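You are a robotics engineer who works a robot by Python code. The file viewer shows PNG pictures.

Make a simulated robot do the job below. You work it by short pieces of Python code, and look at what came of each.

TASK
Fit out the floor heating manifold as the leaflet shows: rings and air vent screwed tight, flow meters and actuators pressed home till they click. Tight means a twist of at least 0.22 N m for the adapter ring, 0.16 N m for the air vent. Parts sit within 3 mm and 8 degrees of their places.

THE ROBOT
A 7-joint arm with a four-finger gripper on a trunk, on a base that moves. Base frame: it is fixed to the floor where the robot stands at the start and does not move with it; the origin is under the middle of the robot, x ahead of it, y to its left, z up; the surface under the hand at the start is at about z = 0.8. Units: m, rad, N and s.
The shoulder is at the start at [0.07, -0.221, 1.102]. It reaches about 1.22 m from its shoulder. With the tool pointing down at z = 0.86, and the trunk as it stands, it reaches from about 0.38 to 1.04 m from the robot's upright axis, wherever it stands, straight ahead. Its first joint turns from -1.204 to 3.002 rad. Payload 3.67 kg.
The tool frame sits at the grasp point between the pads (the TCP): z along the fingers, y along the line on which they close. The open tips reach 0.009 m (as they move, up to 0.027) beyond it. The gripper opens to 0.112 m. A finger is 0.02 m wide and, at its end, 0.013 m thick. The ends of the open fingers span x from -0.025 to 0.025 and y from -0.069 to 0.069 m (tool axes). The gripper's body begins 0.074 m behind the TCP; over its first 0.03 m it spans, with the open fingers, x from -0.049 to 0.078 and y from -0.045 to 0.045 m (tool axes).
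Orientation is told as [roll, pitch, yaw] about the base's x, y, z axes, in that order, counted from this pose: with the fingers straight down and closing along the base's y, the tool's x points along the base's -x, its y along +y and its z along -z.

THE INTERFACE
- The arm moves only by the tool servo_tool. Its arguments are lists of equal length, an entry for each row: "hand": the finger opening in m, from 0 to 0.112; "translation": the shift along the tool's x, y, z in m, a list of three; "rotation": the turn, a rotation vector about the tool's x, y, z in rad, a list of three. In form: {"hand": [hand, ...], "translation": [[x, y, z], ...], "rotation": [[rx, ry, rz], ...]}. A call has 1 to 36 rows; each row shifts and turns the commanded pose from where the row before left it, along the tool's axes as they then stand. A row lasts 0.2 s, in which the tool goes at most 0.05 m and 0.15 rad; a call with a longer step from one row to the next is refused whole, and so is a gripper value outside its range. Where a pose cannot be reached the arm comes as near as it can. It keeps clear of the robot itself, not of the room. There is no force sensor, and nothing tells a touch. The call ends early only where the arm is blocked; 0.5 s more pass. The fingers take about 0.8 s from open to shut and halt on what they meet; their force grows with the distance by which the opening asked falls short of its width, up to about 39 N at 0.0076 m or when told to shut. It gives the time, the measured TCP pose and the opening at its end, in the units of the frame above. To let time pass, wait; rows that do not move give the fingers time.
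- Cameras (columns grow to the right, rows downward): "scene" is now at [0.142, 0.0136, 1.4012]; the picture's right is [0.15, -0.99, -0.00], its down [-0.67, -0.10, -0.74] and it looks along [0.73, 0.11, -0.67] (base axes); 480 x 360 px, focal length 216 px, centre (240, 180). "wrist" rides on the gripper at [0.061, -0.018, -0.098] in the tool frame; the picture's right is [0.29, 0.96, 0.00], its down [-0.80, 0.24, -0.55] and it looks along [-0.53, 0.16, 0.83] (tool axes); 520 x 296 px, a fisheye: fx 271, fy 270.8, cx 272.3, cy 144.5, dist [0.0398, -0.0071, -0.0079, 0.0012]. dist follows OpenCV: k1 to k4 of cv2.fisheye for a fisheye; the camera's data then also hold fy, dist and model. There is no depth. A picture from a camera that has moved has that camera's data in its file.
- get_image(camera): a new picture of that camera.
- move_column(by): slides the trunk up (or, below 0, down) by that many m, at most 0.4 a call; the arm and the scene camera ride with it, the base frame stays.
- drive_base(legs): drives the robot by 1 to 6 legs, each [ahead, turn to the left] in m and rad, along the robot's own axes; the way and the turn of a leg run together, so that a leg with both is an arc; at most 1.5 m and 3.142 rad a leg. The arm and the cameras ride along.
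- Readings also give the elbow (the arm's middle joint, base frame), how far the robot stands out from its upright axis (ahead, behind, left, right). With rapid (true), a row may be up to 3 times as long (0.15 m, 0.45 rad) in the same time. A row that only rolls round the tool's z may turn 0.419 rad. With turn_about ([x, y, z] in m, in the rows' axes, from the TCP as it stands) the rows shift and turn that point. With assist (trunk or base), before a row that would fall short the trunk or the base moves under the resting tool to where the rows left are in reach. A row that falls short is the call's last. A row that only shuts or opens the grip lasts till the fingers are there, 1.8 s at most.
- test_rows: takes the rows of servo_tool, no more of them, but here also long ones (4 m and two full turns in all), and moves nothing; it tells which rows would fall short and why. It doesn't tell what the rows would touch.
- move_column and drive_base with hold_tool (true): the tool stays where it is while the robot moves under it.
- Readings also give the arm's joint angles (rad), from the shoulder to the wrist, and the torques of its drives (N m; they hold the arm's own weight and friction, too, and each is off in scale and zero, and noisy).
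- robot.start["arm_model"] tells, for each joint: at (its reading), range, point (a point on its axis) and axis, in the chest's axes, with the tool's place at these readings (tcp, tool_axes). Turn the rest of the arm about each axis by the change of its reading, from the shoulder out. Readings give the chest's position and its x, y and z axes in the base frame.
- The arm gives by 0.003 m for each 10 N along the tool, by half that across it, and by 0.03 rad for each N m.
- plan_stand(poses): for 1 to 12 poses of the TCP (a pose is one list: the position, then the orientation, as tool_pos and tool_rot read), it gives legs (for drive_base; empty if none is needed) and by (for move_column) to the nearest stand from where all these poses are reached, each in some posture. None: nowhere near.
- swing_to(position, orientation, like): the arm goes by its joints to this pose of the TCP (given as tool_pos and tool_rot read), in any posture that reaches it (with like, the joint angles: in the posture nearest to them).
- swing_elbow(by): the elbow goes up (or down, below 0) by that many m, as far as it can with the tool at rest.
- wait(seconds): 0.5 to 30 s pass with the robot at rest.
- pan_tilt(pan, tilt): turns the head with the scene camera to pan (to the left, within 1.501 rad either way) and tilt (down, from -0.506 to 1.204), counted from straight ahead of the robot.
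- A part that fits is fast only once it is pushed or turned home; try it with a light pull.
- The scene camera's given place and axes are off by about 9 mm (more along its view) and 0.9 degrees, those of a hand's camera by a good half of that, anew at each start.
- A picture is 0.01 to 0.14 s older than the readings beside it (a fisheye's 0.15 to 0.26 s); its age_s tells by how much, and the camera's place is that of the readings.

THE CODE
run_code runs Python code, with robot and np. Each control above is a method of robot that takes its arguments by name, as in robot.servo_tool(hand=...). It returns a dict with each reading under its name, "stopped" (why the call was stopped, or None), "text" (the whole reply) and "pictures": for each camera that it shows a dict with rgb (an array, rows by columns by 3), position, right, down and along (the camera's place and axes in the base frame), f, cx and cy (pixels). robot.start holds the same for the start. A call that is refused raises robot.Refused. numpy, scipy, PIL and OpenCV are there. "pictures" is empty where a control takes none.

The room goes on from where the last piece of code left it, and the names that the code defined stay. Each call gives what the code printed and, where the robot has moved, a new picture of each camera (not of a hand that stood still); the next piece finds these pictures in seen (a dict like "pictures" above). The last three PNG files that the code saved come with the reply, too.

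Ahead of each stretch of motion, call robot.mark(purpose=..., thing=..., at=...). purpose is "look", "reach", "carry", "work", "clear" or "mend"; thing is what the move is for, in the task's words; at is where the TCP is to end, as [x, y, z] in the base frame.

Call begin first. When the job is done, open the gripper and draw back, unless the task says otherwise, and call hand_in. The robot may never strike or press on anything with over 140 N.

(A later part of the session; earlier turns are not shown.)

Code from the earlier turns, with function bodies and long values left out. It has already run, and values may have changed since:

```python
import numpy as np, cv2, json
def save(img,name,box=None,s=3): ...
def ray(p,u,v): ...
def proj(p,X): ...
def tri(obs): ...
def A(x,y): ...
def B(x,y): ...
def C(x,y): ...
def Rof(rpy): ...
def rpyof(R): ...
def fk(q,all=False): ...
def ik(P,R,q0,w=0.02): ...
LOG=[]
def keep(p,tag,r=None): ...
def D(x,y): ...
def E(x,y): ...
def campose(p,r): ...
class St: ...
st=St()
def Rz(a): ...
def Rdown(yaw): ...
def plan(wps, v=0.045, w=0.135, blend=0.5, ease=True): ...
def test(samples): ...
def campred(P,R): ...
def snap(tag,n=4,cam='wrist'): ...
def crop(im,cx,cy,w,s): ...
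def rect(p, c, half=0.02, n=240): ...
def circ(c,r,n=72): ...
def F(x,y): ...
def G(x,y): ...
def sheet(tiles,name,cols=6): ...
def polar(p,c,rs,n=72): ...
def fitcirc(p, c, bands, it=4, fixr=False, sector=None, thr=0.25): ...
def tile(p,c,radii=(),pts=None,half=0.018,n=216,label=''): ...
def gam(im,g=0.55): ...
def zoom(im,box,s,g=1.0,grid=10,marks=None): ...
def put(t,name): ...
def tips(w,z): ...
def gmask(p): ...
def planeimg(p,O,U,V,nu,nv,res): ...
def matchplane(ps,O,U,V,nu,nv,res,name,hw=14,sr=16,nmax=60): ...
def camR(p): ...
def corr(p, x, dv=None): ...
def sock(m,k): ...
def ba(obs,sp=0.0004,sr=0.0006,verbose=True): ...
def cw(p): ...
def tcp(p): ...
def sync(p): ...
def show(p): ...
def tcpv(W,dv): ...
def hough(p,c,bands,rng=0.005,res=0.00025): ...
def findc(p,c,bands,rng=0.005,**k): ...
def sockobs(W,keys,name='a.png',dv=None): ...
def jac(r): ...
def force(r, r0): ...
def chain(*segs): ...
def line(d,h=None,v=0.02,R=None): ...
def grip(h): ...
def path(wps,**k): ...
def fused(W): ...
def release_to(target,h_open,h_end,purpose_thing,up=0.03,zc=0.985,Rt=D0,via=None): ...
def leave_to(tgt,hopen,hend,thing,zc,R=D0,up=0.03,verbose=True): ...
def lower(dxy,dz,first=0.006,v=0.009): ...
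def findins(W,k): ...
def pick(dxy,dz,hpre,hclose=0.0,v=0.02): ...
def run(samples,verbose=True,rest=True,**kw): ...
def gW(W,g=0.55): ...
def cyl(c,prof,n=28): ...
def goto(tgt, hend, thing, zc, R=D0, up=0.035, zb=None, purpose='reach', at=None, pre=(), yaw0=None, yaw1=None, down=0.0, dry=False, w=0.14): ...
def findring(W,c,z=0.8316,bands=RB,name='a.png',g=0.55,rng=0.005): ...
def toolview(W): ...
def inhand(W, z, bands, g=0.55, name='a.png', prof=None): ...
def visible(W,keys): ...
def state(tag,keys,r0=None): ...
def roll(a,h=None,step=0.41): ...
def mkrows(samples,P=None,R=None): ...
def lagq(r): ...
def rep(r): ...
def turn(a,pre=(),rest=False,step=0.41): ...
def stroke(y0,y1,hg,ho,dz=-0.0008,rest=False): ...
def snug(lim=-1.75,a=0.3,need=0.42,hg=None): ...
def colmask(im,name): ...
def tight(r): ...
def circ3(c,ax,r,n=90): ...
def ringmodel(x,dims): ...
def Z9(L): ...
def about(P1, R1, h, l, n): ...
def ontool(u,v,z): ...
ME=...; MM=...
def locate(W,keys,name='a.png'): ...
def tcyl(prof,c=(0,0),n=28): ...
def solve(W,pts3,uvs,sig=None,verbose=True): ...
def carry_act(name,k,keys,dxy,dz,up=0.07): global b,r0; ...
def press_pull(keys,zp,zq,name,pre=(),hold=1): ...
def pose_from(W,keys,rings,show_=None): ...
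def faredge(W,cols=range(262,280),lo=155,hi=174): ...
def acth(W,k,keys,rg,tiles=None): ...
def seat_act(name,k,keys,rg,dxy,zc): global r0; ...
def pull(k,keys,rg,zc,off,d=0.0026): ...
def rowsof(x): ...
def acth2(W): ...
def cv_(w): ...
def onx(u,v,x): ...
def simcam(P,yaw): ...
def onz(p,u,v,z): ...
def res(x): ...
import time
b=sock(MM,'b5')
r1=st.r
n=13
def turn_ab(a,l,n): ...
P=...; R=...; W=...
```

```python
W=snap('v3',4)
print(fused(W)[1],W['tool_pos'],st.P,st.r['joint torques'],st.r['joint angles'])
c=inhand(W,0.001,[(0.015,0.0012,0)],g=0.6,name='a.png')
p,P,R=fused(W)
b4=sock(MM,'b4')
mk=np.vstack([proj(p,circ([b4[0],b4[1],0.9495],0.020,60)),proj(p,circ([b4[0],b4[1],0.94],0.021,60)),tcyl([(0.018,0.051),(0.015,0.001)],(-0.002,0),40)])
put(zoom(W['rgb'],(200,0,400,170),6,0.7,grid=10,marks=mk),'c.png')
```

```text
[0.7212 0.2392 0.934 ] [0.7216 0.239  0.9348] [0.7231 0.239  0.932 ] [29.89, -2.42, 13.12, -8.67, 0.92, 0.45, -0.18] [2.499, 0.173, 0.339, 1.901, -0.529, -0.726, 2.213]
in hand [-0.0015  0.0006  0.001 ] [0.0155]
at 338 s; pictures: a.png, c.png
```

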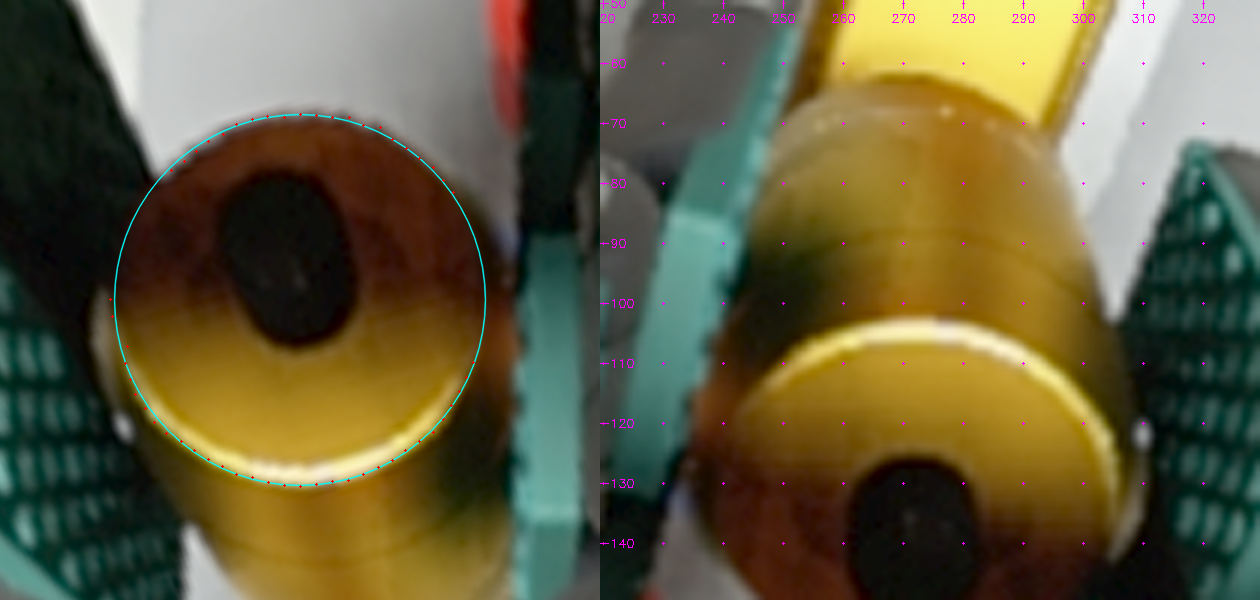

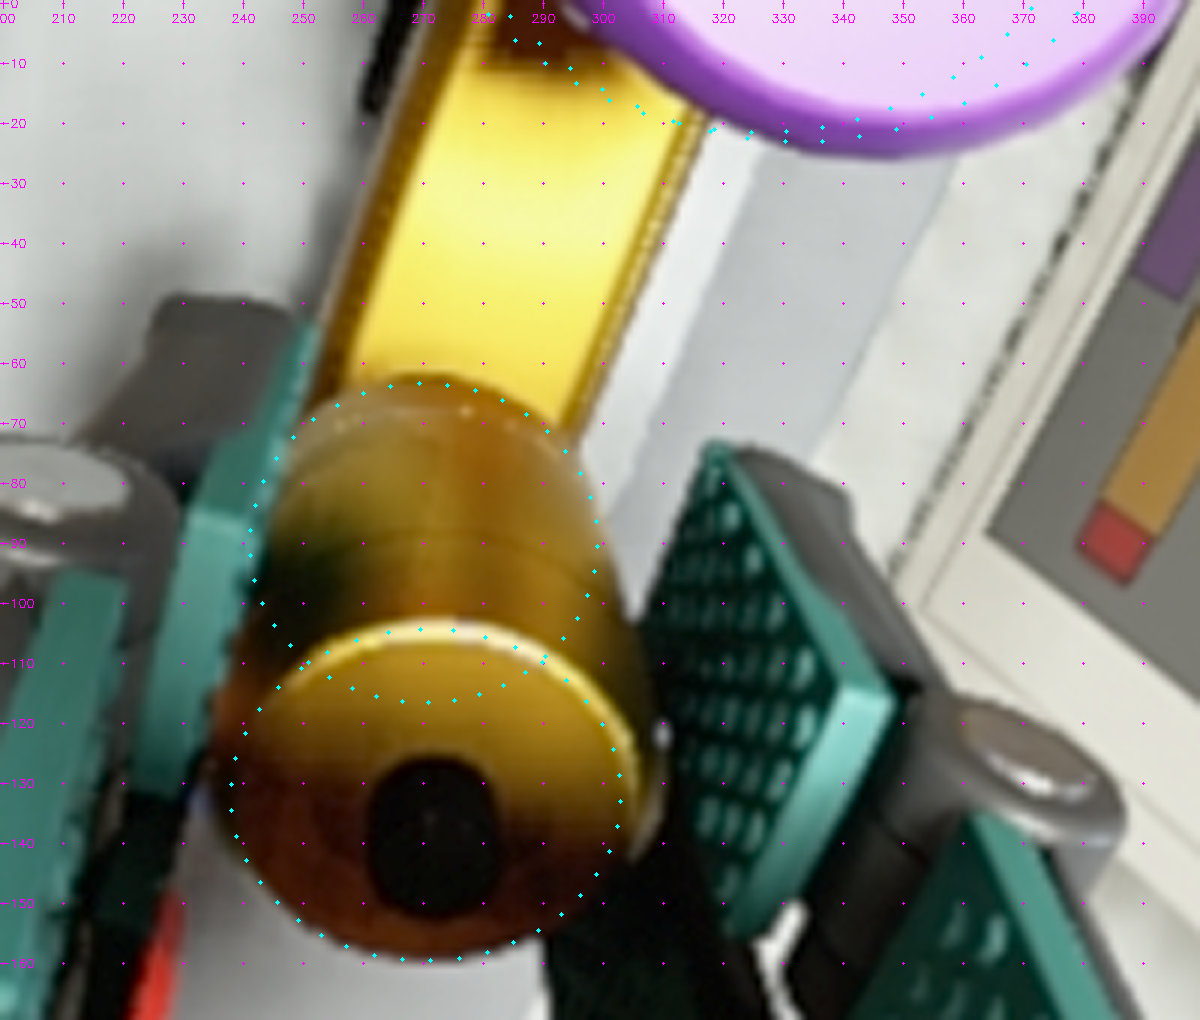

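```python
def last(tag): return [w for w in LOG if w['tag']==tag][-1]
ts=[]
for tag in ['vent_b5','v1']:
    w=last(tag);p=corr(w,ME,w['dv'])
    mk=np.vstack([proj(p,circ([b4[0],b4[1],z],r_,50)) for z,r_ in[(0.9495,0.020)]])
    ts.append(zoom(w['rgb'],(60,0,240,110),4,0.8,grid=10,marks=mk))
    for z in [0.9495,0.955,0.96,0.965]:
        cc,R_,pts=findc(gW(p,0.8),[b4[0],b4[1],z],[(0.0195,0.002,0)],rng=0.006);print(tag,z,(cc-b4)*1000,R_)
sheet(ts,'a.png',2)
S=snap('s',6,'scene')
put(zoom(S['rgb'],(195,140,335,225),10,0.9,grid=0),'c.png')
```

```text
vent_b5 0.9495 [ 0.9155 -1.0225 57.3555] [0.0202]
vent_b5 0.955 [ 3.6823 -2.4255 62.8555] [0.0196]
vent_b5 0.96 [ 1.0958  0.8571 67.8555] [0.0208]
vent_b5 0.965 [ 3.3721 -0.5746 72.8555] [0.0198]
v1 0.9495 [ 1.1593 -0.9281 57.3555] [0.0204]
v1 0.955 [ 4.006  -2.6585 62.8555] [0.0192]
v1 0.96 [ 2.7437  0.0004 67.8555] [0.0197]
v1 0.965 [ 0.5173 -5.5201 72.8555] [0.0192]
at 338 s; pictures: a.png, c.png
```

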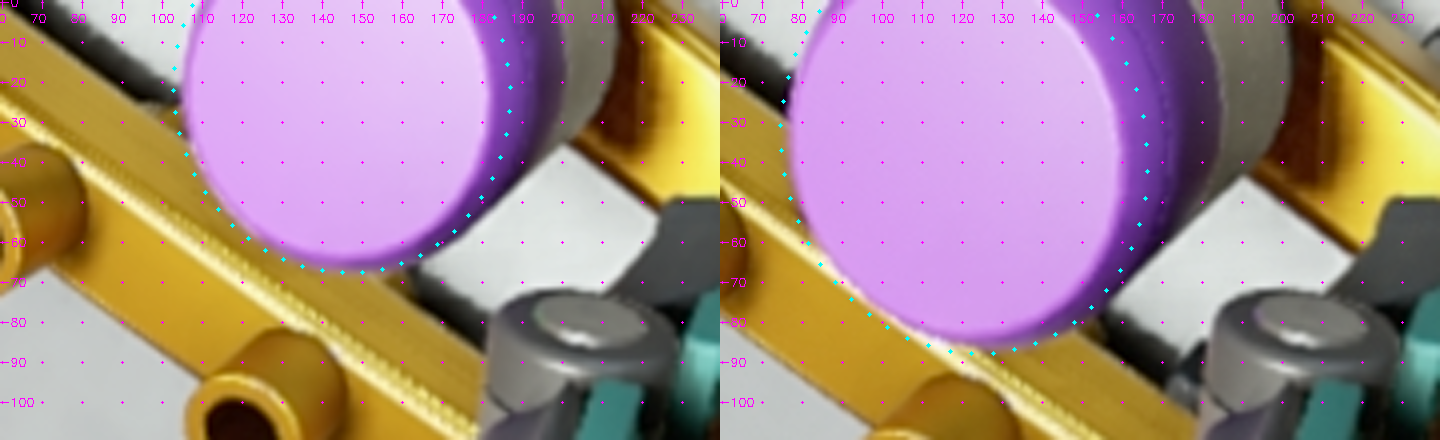

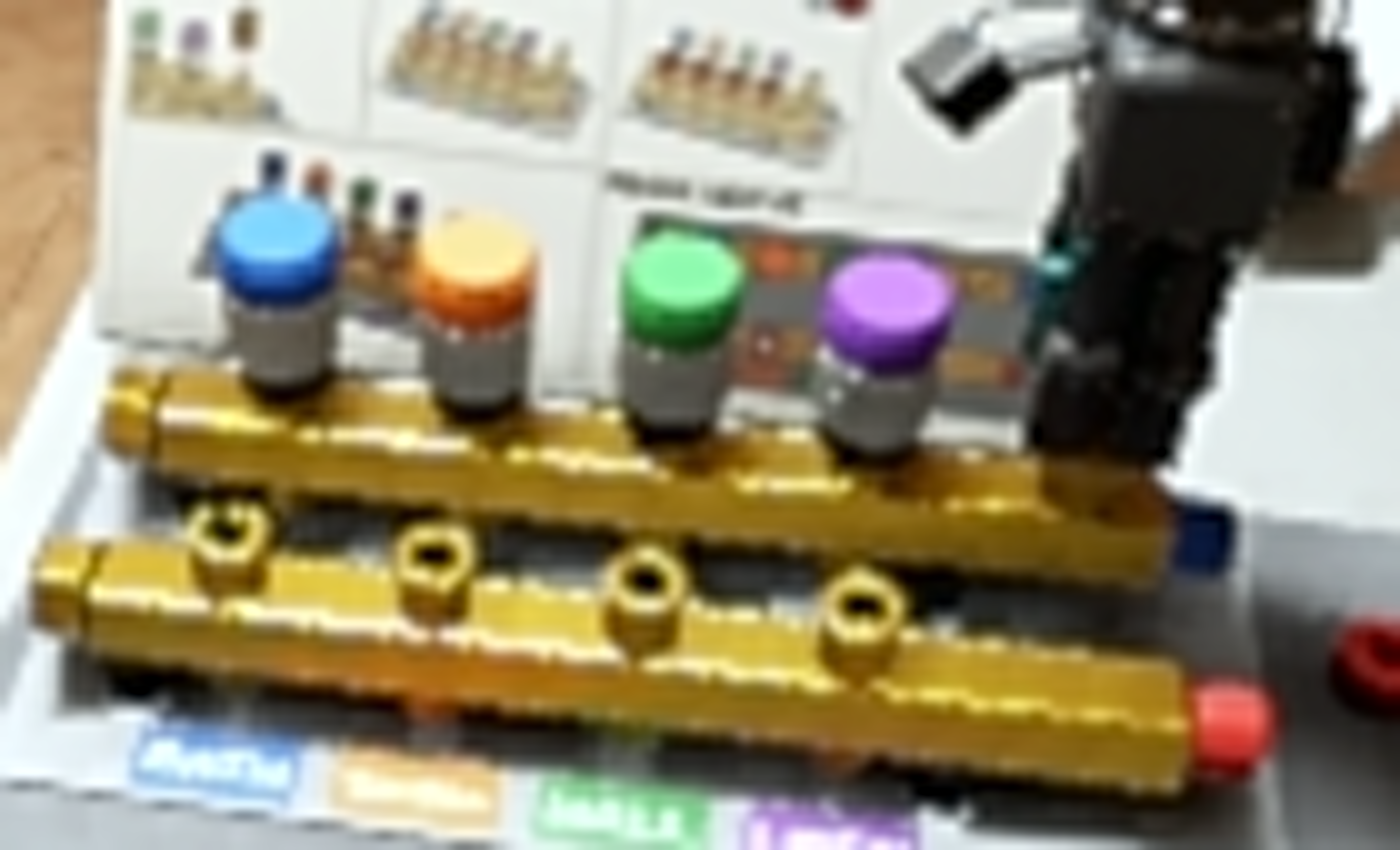

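```python
W=last('v3');p,P,R=fused(W);print(rpyof(R),W['tool_rot'],rpyof(tcp(W)[1]),tcp(W)[0])
def barpts(p,a,c,hw=0.0125,z=0.875,ext=(-0.1,0.1)):
    u=(c-a)/np.linalg.norm(c-a);n=np.array([-u[1],u[0],0])
    return np.vstack([proj(p,[np.r_[(c+u*s+n*w)[:2],z] for s in np.arange(ext[0],ext[1],0.004)]) for w in(-hw,0,hw)])
ts=[]
for tag in ['v3','w']:
    w=last(tag);p=fused(w)[0] if tag=='v3' else corr(w,ME,w['dv'])
    mk=np.vstack([barpts(p,b4,b,ext=(-0.2,0.04)),barpts(p,sock(MM,'f3'),sock(MM,'f4'),ext=(-0.1,0.11))]+[proj(p,circ([*sock(MM,k)[:2],0.9495],0.02,50)) for k in('b3','b4')])
    ts.append(zoom(w['rgb'],(100,0,420,130),4,0.8,grid=10,marks=mk))
sheet(ts,'a.png',1)
```

```text
[ 0.0061 -0.003  -1.5679] [ 0.007 -0.004 -1.568] [ 0.0057 -0.0026 -1.5679] [0.7187 0.2397 0.9353]
at 338 s; pictures: a.png
```

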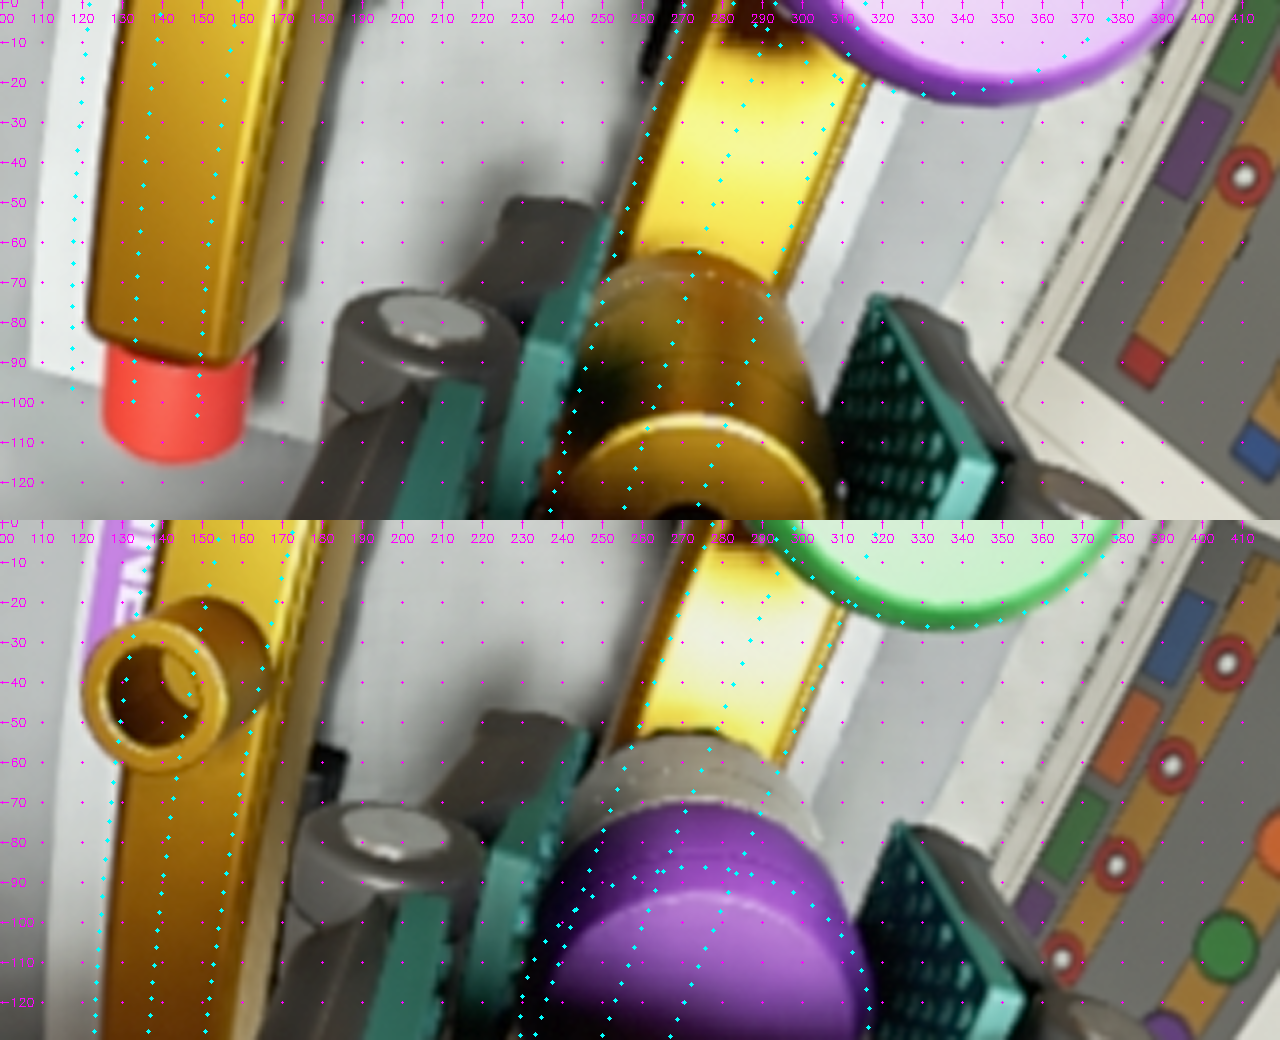

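```python
robot.mark(purpose="work",thing="air vent",at=[b[0],b[1],0.934])
r=run(chain(grip(0.043),line([0,-0.0016,0.002]),roll(-(3.9-st.yaw))));st.yaw=3.9
W,P,R=state('v4',['f4'])
print('b in tool',R.T@(b-P),rpyof(R))
c=inhand(W,0.001,[(0.0152,0.0012,0)],g=0.6,name='a.png')
put(zoom(W['rgb'],(220,45,325,170),8,0.7,grid=10,marks=tcyl([(0.018,0.051),(0.015,0.001)],(0,0),40)),'c.png')
```

```text
t 341.8 stop None cmd [0.7231 0.2374 0.934 ] meas-cmd mm [-2.2 -1.2  0.9] rot [-0.0014 -0.0014  0.0032] grip 0.0426 q [2.023, 0.684, 1.098, 1.897, -1.29, -1.302, -2.758]
v4 TCP [0.7209 0.2378 0.9345] b-P mm [ -1.1  -0.5 -42.3] z-cmd mm 0.5 tq [34.87, -7.78, 23.46, -4.36, 0.26, 0.27, -0.13] 
b in tool [-0.0012 -0.0004  0.0423] [-0.0003 -0.0001 -2.3811]
in hand [-0.0021 -0.0003  0.001 ] [0.0148]
at 342 s; pictures: scene, wrist, a.png, c.png
```

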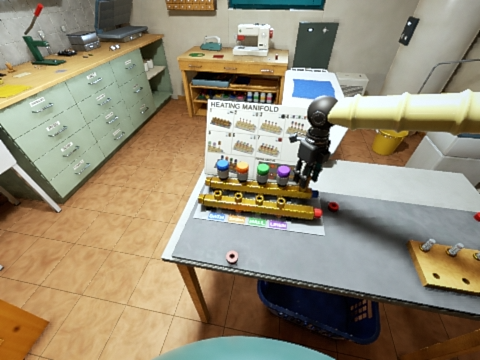

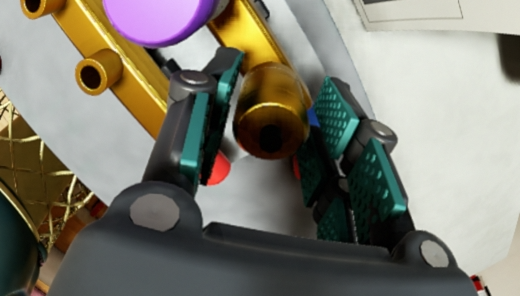

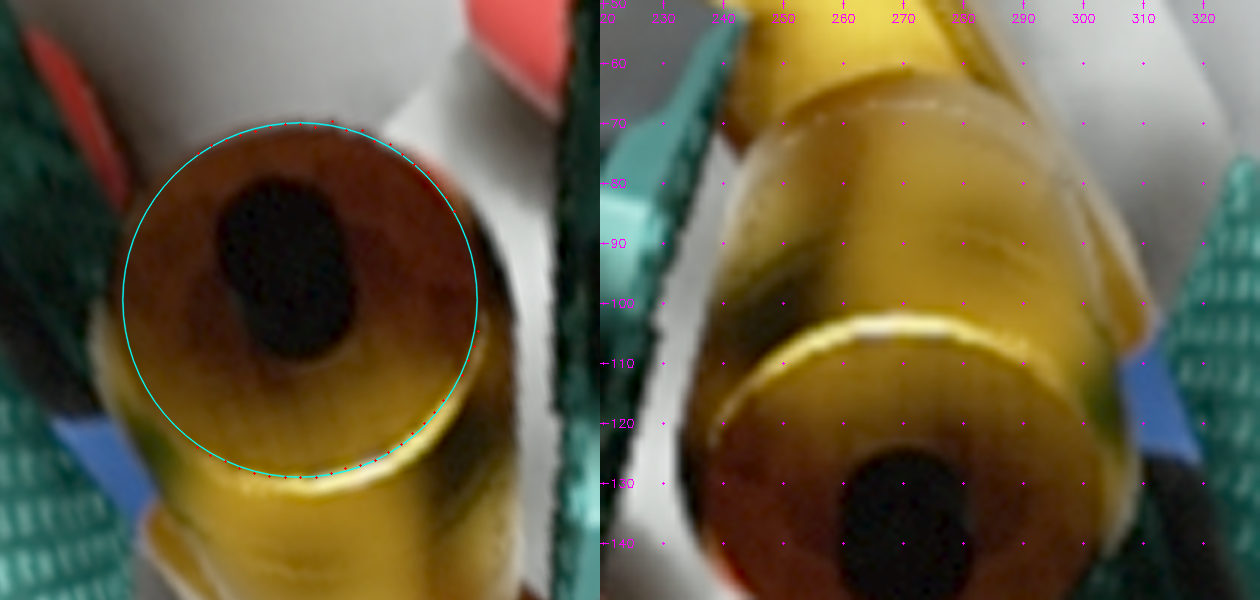

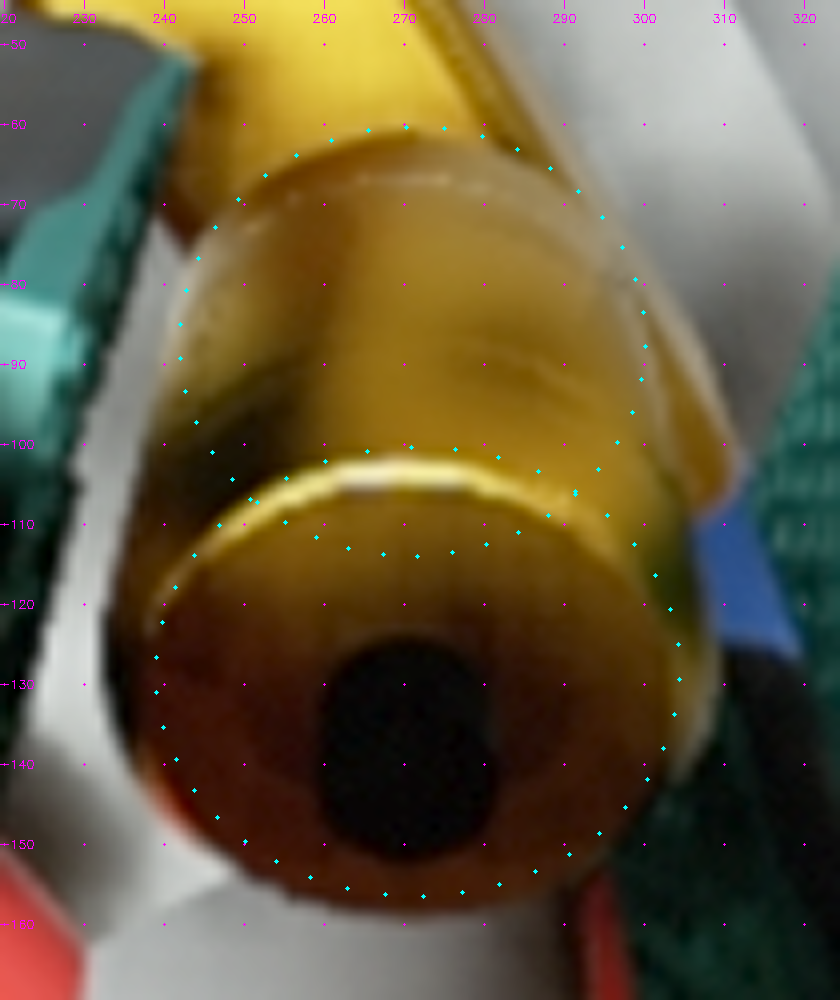

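```python
r=run(chain(grip(0.031),line([0,0,-0.0015]),roll(5.47)),verbose=False,rest=False);st.yaw=-1.57;st.tot+=5.47;rep(r)
tight(r)
W=snap('v5',3)
c=inhand(W,0.001,[(0.0152,0.0012,0)],g=0.6,name='a.png')
```

```text
t 345.7 stop None turned 10.64 yaw -1.57 lag -0.007 tq7 -0.24 tq56 [-0.15, -0.17] grip 0.0344 err mm [-3.2 -0.2 -0.1] q7 2.225
   twist by torque -0.05, by lag 0.00
in hand [-0.0017  0.0008  0.001 ] [0.0157]
at 346 s; pictures: scene, wrist, a.png
```

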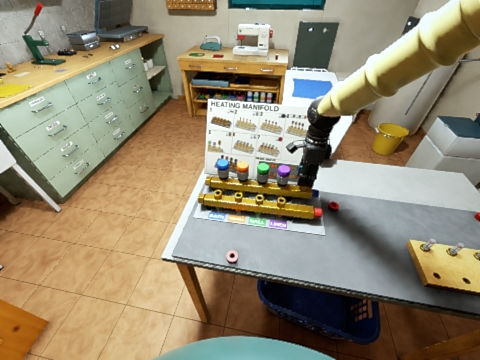

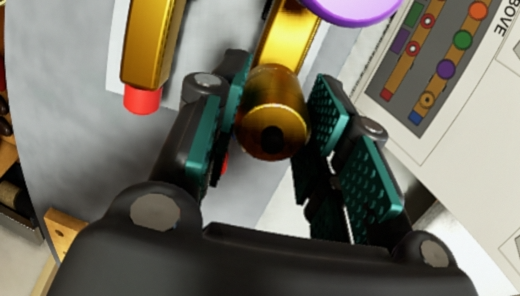

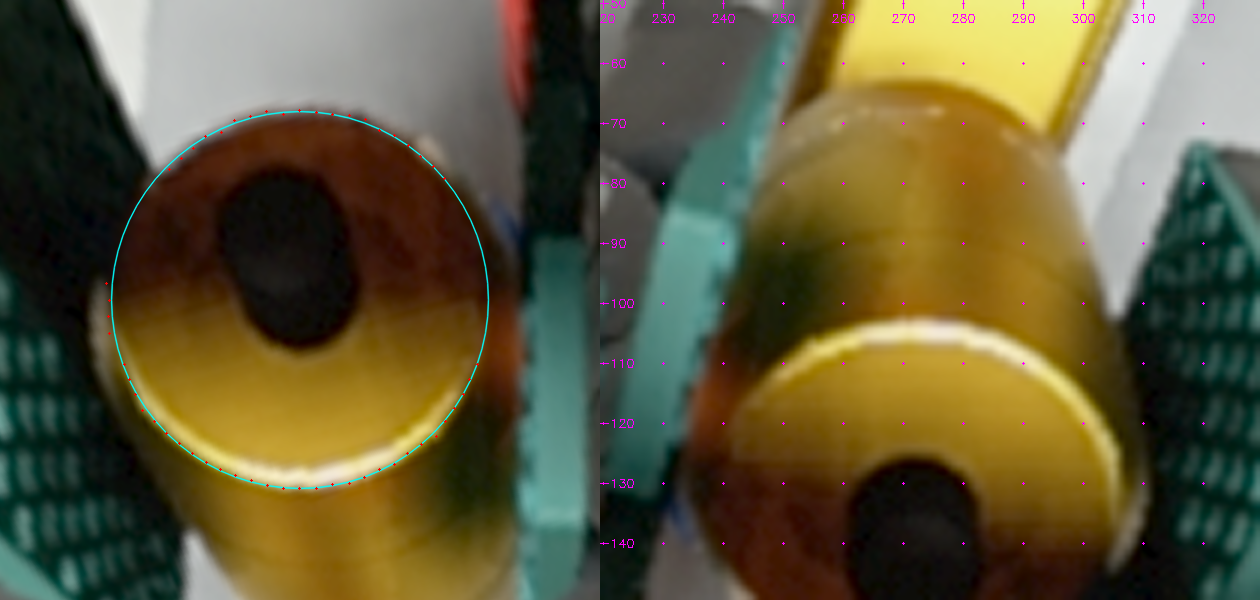

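```python
r=stroke(3.9,1.03,0.031,0.043,dz=-0.001)
if not tight(r):
    r=turn(2.6);tight(r)
print(r['joint torques'])
```

```text
t 351.9 stop None turned 13.51 yaw 1.03 lag -0.003 tq7 -0.18 tq56 [-0.38, -0.32] grip 0.0344 err mm [-3.2 -0.2  0.7] q7 0.03
   twist by torque 0.01, by lag 0.13
t 353.8 stop None turned 16.11 yaw -1.57 lag -0.001 tq7 -0.16 tq56 [-0.22, 0.09] grip 0.034 err mm [-1.5 -0.5 -0.4] q7 2.251
   twist by torque 0.03, by lag 0.20
[34.93, -1.28, 9.66, -11.17, -0.22, 0.09, -0.16]
at 354 s; pictures: scene, wrist
```

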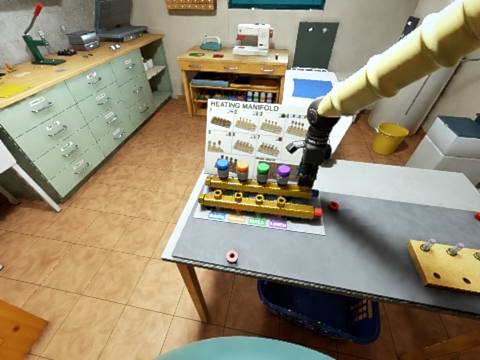

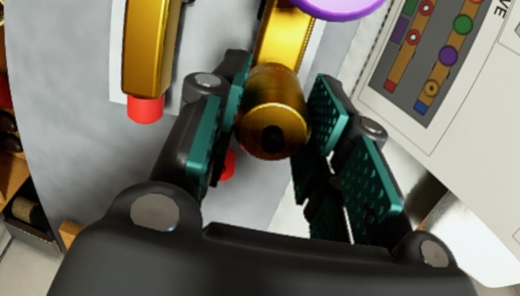

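```python
r=stroke(3.9,1.03,0.031,0.043,dz=-0.0015)
if not tight(r):
    r=turn(1.0)
    if not tight(r):
        print(snug(need=0.33))
print(r['joint torques'])
```

```text
t 360.1 stop None turned 18.98 yaw 1.03 lag 0.01 tq7 0.06 tq56 [-0.04, 0.06] grip 0.0341 err mm [-1.7  0.8  0.8] q7 0.023
   twist by torque 0.25, by lag 0.57
t 361.1 stop None turned 19.98 yaw 0.03 lag 0.005 tq7 0.03 tq56 [-0.09, -0.09] grip 0.0341 err mm [-1.8 -0.2  0. ] q7 0.949
   twist by torque 0.22, by lag 0.40
t 362.0 stop None turned 20.28 yaw -0.27 lag 0.002 tq7 -0.12 tq56 [0.05, -0.05] grip 0.034 err mm [-1.8 -0.2  0.4] q7 1.22
   twist by torque 0.07, by lag 0.30
t 362.9 stop None turned 20.58 yaw -0.57 lag 0.003 tq7 -0.06 tq56 [-0.05, -0.08] grip 0.034 err mm [-1.9 -0.2  0.5] q7 1.478
   twist by torque 0.13, by lag 0.33
t 363.7 stop None turned 20.88 yaw -0.87 lag 0.007 tq7 -0.16 tq56 [-0.29, 0.95] grip 0.034 err mm [-1.7 -0.2  0.4] q7 1.721
   twist by torque 0.03, by lag 0.47
t 364.6 stop None turned 21.18 yaw -1.17 lag 0.006 tq7 -0.08 tq56 [0.05, 0.25] grip 0.034 err mm [-1.8 -0.3  0.4] q7 1.963
   twist by torque 0.11, by lag 0.43
t 365.3 stop None turned 21.48 yaw -1.47 lag 0.005 tq7 0.0 tq56 [-0.21, 0.96] grip 0.034 err mm [-1.9  0.2  1.7] q7 2.203
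   twist by torque 0.19, by lag 0.40
False
[34.25, -6.15, 17.61, -7.95, -0.09, -0.09, 0.03]
at 365 s; pictures: scene, wrist
```

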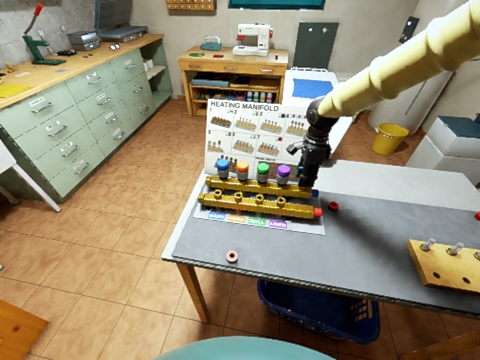

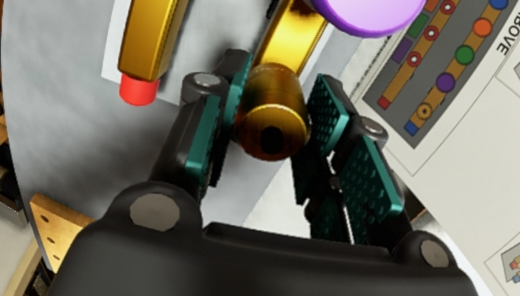

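```python
r=turn(0.06,pre=(grip(0.028),),rest=True);tight(r)
print(r['joint torques'])
for i in range(4):
    q=robot.get_image(camera='scene');print(q.get('joint torques'),q.get('tool_rot'))
```

```text
t 366.2 stop None turned 21.54 yaw -1.53 lag 0.008 tq7 0.19 tq56 [0.07, 0.93] grip 0.034 err mm [-2.1  0.2  1.6] q7 2.244
   twist by torque 0.38, by lag 0.50
[32.34, -2.81, 10.54, -10.57, 0.07, 0.93, 0.19]
None None
None None
None None
None None
at 366 s; pictures: scene, wrist
```

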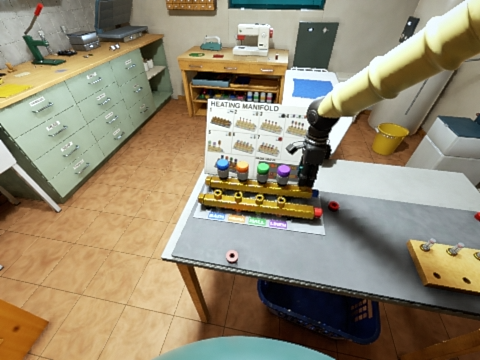

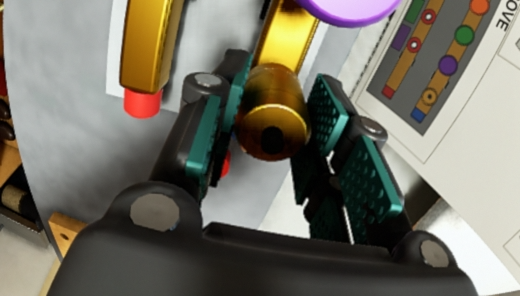

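```python
FM=[(0.571,-0.115),(0.571,-0.185),(0.570,-0.255),(0.570,-0.325)]
robot.mark(purpose="clear",thing="air vent",at=(st.P+[0,0,0.05]).tolist())
r=run(chain(grip(0.044)),rest=False)
r=goto([FM[0][0],FM[0][1],0.895],0.044,"flow meter",0.99,up=0.05,zb=0.94,yaw1=0.0,down=0.03,at=[FM[0][0],FM[0][1],0.866])
W=snap('fm1_h',4)
p,P,R=fused(W)
mk=proj(p,cyl(FM[0],[(0.013,0.838),(0.0075,0.885)]))
put(zoom(W['rgb'],(200,20,350,170),7,0.7,marks=mk),'a.png')
```

```text
t 366.9 stop None cmd [0.7231 0.2374 0.93  ] meas-cmd mm [-1.8  0.5  2.1] rot [-0.001 -0.001  0.001] grip 0.0435 q [2.473, 0.232, 0.391, 1.899, -0.628, -0.761, 2.25]
t 370.3 stop None cmd [ 0.571 -0.115  0.895] meas-cmd mm [-2.6 -0.3  0.1] rot [-0.002  0.001 -0.003] grip 0.0435 q [2.932, 1.073, -0.047, 2.187, -1.299, -1.08, 0.644]
at 370 s; pictures: scene, wrist, a.png
```

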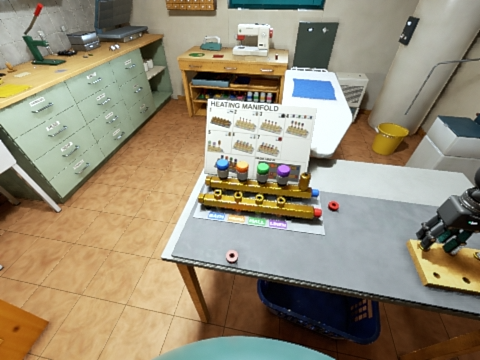

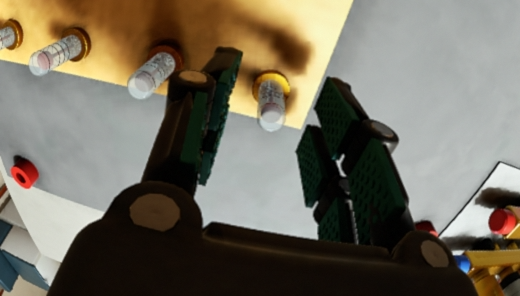

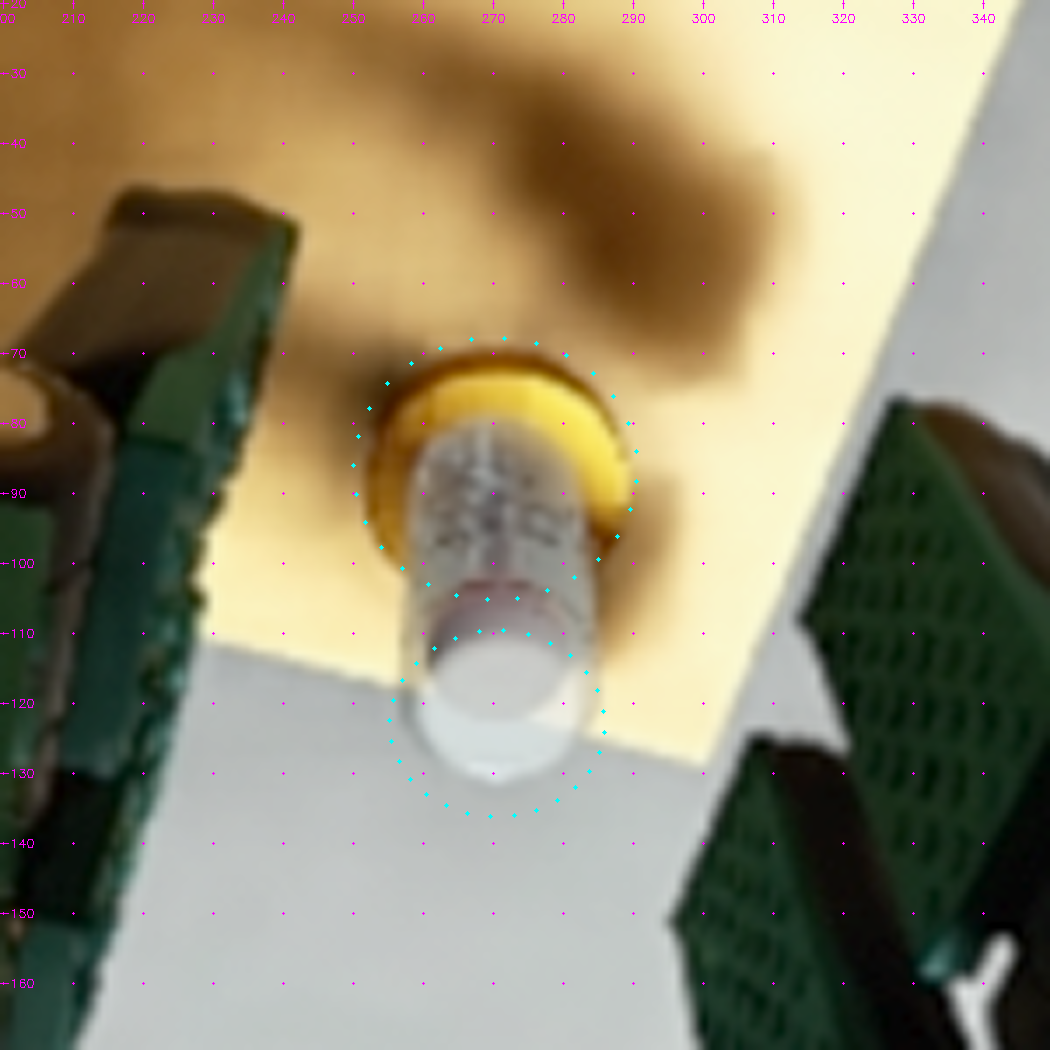

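```python
p,P,R=fused(gW(W,0.8))
put(zoom(W['rgb'],(0,10,200,110),8,0.7),'b.png')
# hand-picked outline points of meter 1
fl_bot=[(270,69.7),(260,72),(280,72.2)]
fl_top=[(270,72.3),(252,87),(289.3,88),(256,77.5),(284,77.5),(254.5,97.5)]
tb_bot=[(270,79),(260,83.5),(280,83.5)]
tb_top=[(270.3,131.5),(259,123),(282,123),(270,110.5)]
for nm,pts,z in [('fl_bot',fl_bot,0.832),('fl_top',fl_top,0.836),('tb_bot',tb_bot,0.836),('tb_top',tb_top,0.88)]:
    print(nm,[np.round((onz(p,u,v,z)-P)[:2]*1000,1) for u,v in pts])
cc,R_,pts=findc(p,[*FM[0],0.836],[(0.012,0.0012,0)],rng=0.004,sector=[(180,120)]);print(cc,R_,cc-P,P)
put(tile(p,cc,R_,pts,half=0.03,n=600),'a.png')
```

```text
fl_bot [array([-7.5, -3. ]), array([-4.2, -8.7]), array([-7.7,  3.7])]
fl_top [array([-7.1, -2.8]), array([  5.8, -11.2]), array([-0.4, 12.2]), array([ -1.3, -10.4]), array([-6.3,  6.7]), array([12.6, -7.7])]
tb_bot [array([-2.8, -1.6]), array([ 2. , -6.9]), array([-1.6,  5.5])]
tb_top [array([9.2, 2.1]), array([ 6. , -4.9]), array([2.7, 6.4]), array([-2.5, -1.5])]
[ 0.5741 -0.114   0.836 ] [0.0124] [ 0.0049  0.001  -0.0593] [ 0.5693 -0.115   0.8953]
at 370 s; pictures: b.png, a.png
```

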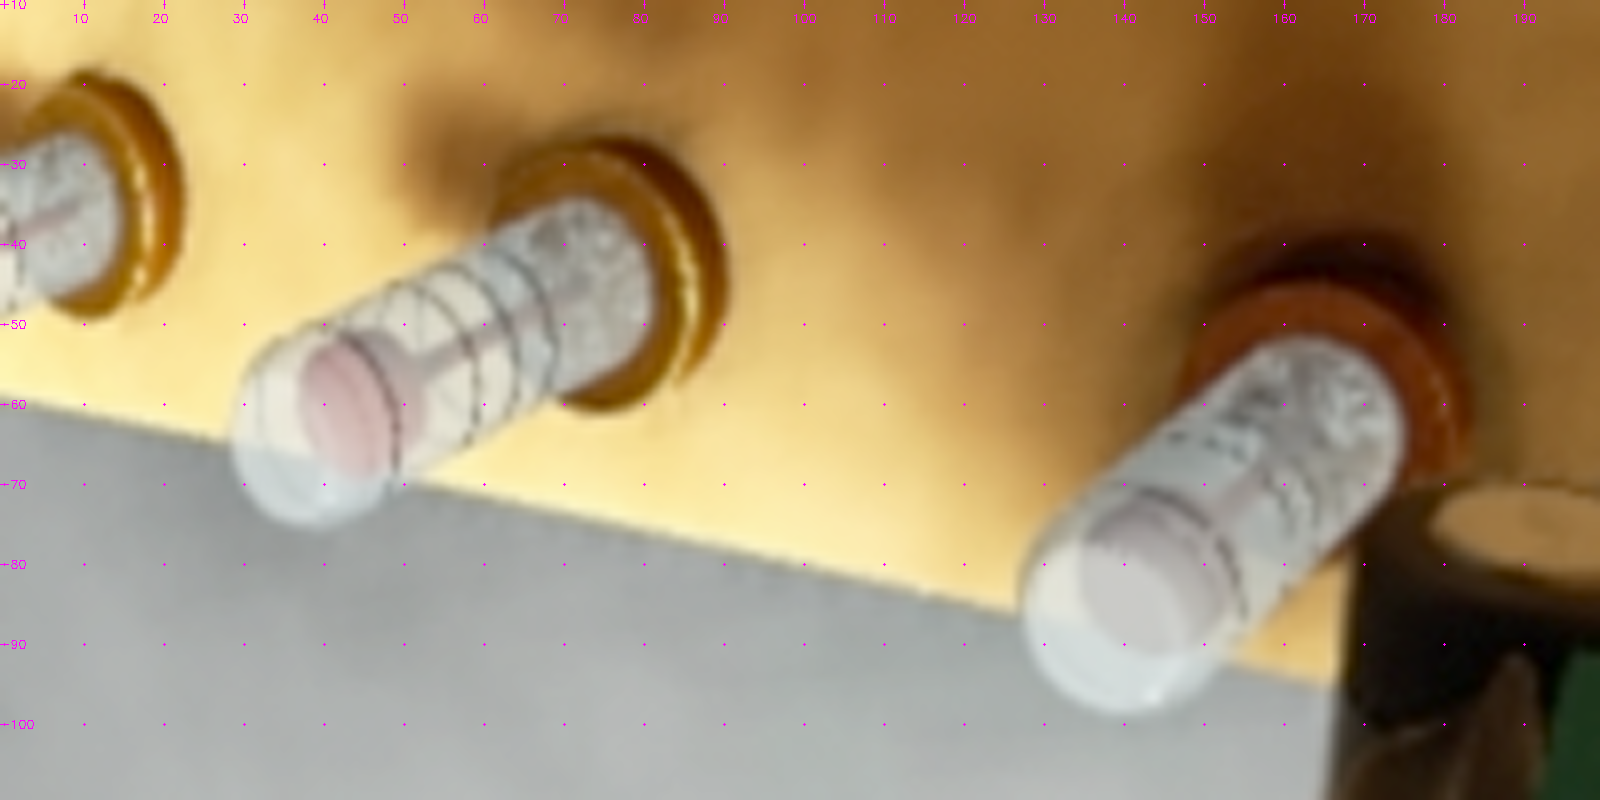

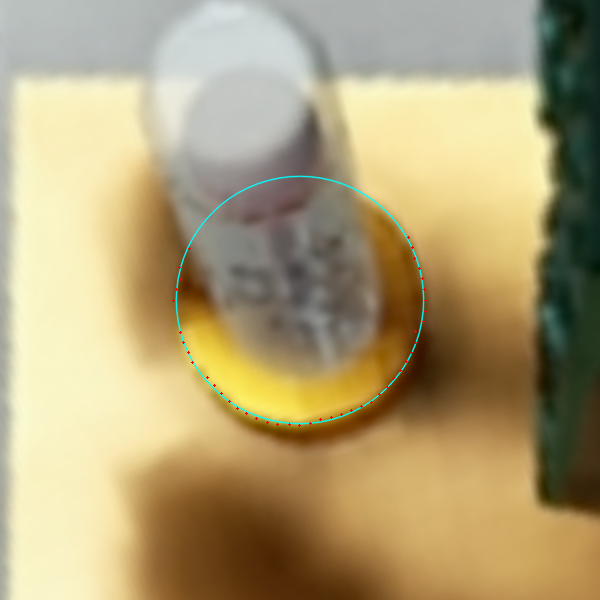

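```python
dFM=[cc[:2].copy()]
for k in (1,2):
    c2,R2,_=findc(p,[0.574,FM[k][1],0.836],[(0.0123,0.0008,0)],rng=0.004);print(k,c2,R2)
robot.mark(purpose="reach",thing="flow meter",at=(st.P+[0.0047,0.001,-0.0313]).tolist())
r=pick([0.0047,0.001],-0.0313,0.032,0.003,v=0.018)
time.sleep(0.3)
W=snap('fm1_g',4)
put(zoom(W['rgb'],(220,50,330,170),8,0.6,marks=tcyl([(0.0123,0.032),(0.0123,0.028),(0.0075,0.028),(0.006,-0.013)])),'a.png')
```

```text
1 [ 0.5774 -0.1854  0.836 ] [0.0118]
2 [ 0.5707 -0.2547  0.836 ] [0.0119]
t 371.5 stop None cmd [ 0.5757 -0.114   0.8637] meas-cmd mm [-2.  -1.7 -0.8] rot [ 0.002 -0.007 -0.004] grip 0.0233 q [2.855, 1.08, -0.031, 2.176, -1.344, -1.026, 0.665]
at 372 s; pictures: scene, wrist, a.png
```

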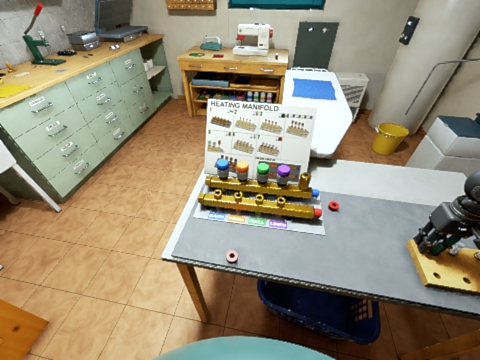

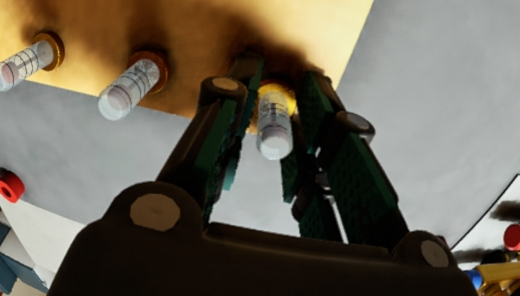

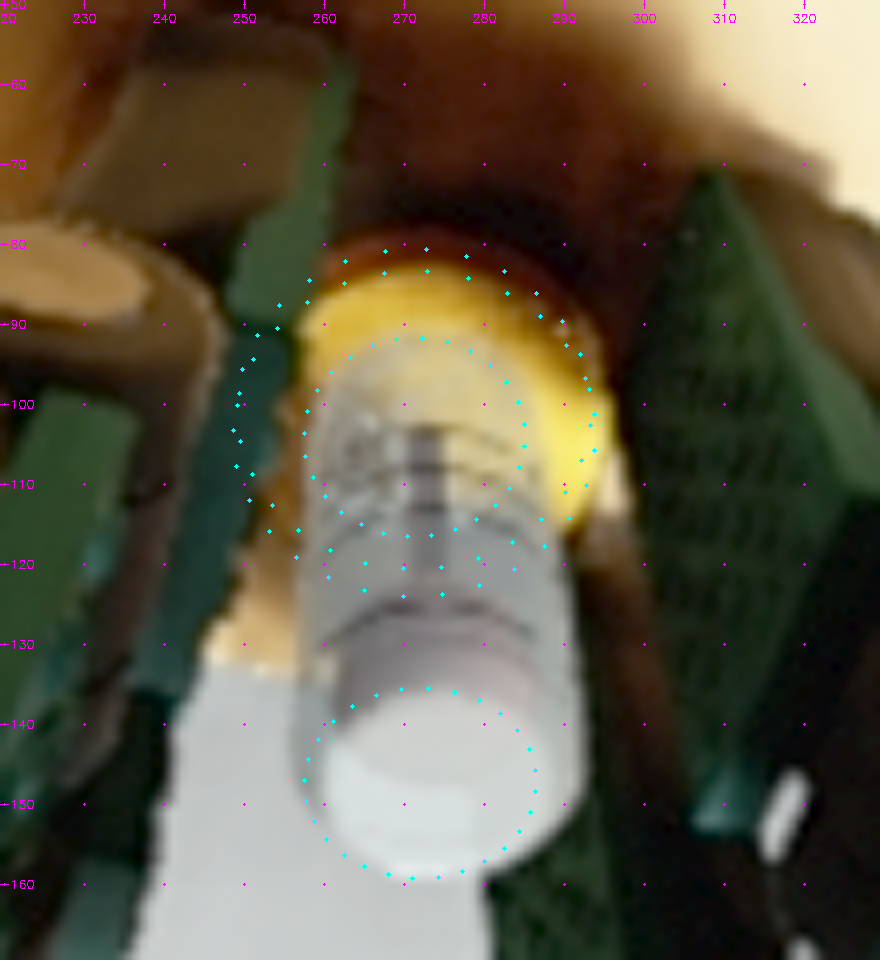

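```python
robot.mark(purpose="mend",thing="flow meter",at=(st.P+[-0.001,0.0005,0.0045]).tolist())
r=run(chain(grip(0.03),line([-0.001,0.0005,0.0045],v=0.005),line([0,0,0]),grip(0.003)),rest=False)
time.sleep(0.3)
W=snap('fm1_g',4)
put(zoom(W['rgb'],(220,50,330,170),8,0.6,marks=tcyl([(0.0125,0.036),(0.0125,0.030),(0.0075,0.030),(0.006,-0.009)])),'a.png')
```

```text
t 373.2 stop None cmd [ 0.5747 -0.1135  0.8682] meas-cmd mm [-2.5 -1.8  0.2] rot [ 0.002  0.002 -0.004] grip 0.0125 q [2.859, 1.073, -0.03, 2.176, -1.328, -1.035, 0.66]
at 373 s; pictures: scene, wrist, a.png
```

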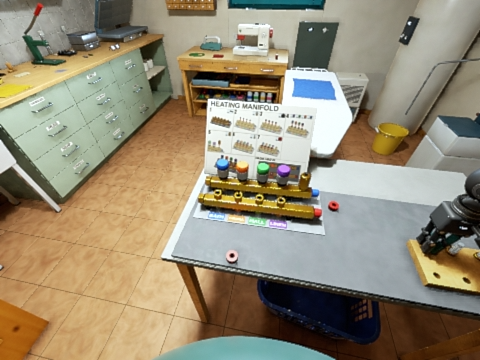

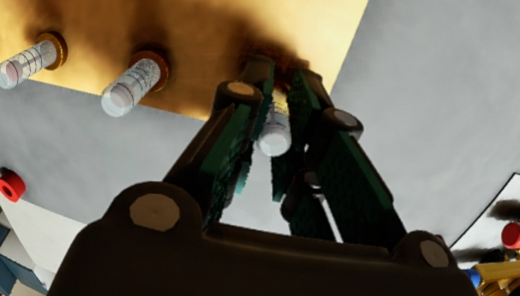

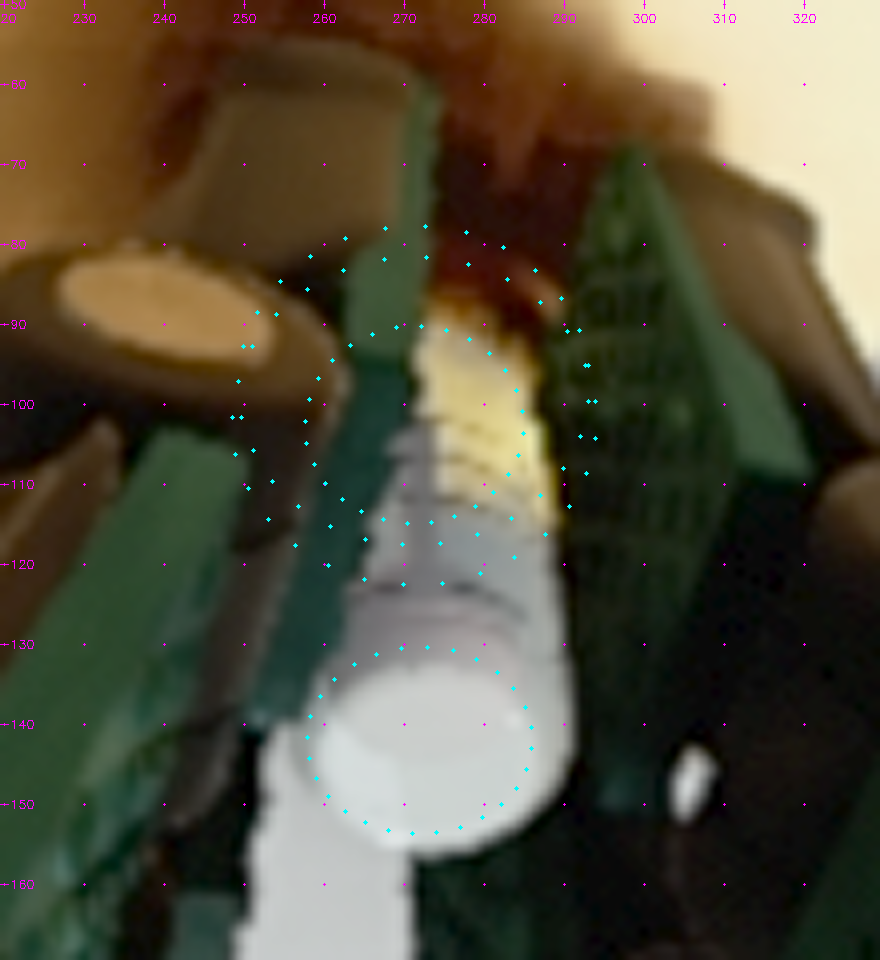

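```python
b=sock(MM,'f1')
OFF=np.array([0.002,0.0,0])
r=goto([b[0]+OFF[0],b[1]+OFF[1],0.957],0.003,"flow meter",0.96,up=0.04,zb=0.985,yaw1=0.0,down=0.015,purpose="carry",at=[b[0],b[1],0.928])
W=snap('fm1_f',4)
print(visible(W,['f2','f3','f4']),r['joint torques'])
P,R,o=locate(W,['f2','f3'],'b.png')
print('b in tool',R.T@(b-P))
p=corr(W,ME,W['dv'])
mk=np.vstack([proj(p,cyl(b,[(0.0127,0.8921),(0.0083,0.8921)],40)),tcyl([(0.0125,0.036),(0.008,0.030),(0.0062,-0.011)])])
put(zoom(W['rgb'],(230,40,320,165),8,0.7,marks=mk),'a.png')
S=snap('s',6,'scene');put(zoom(S['rgb'],(190,140,260,215),12,0.9,grid=0),'c.png')
```

```text
t 377.2 stop None cmd [0.6258 0.5206 0.957 ] meas-cmd mm [-0.7 -0.6 -0.5] rot [-0.001 -0.001 -0.004] grip 0.0105 q [2.353, 0.014, 0.86, 1.812, -0.759, -0.913, 1.262]
[('f2', np.float64(0.88)), ('f3', np.float64(1.0)), ('f4', np.float64(1.0))] [32.36, 14.39, 15.5, -9.57, 0.26, 0.15, -0.21]
f2 [ 0.5155 -0.8794  0.    ] [0.0086 0.0129]
f3 [ 0.724  -1.3465  0.    ] [0.0083 0.013 ]
dv [-0.174   0.5062 -0.8496  0.9093 -0.0259 -0.8333] res [-0.01  0.04  0.06 -0.11] TCP [0.6237 0.5209 0.9562] rpy [-0.0009  0.0001 -0.0038]
b in tool [-0.0001 -0.0002  0.0641]
at 377 s; pictures: scene, wrist, b.png, a.png, c.png
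```

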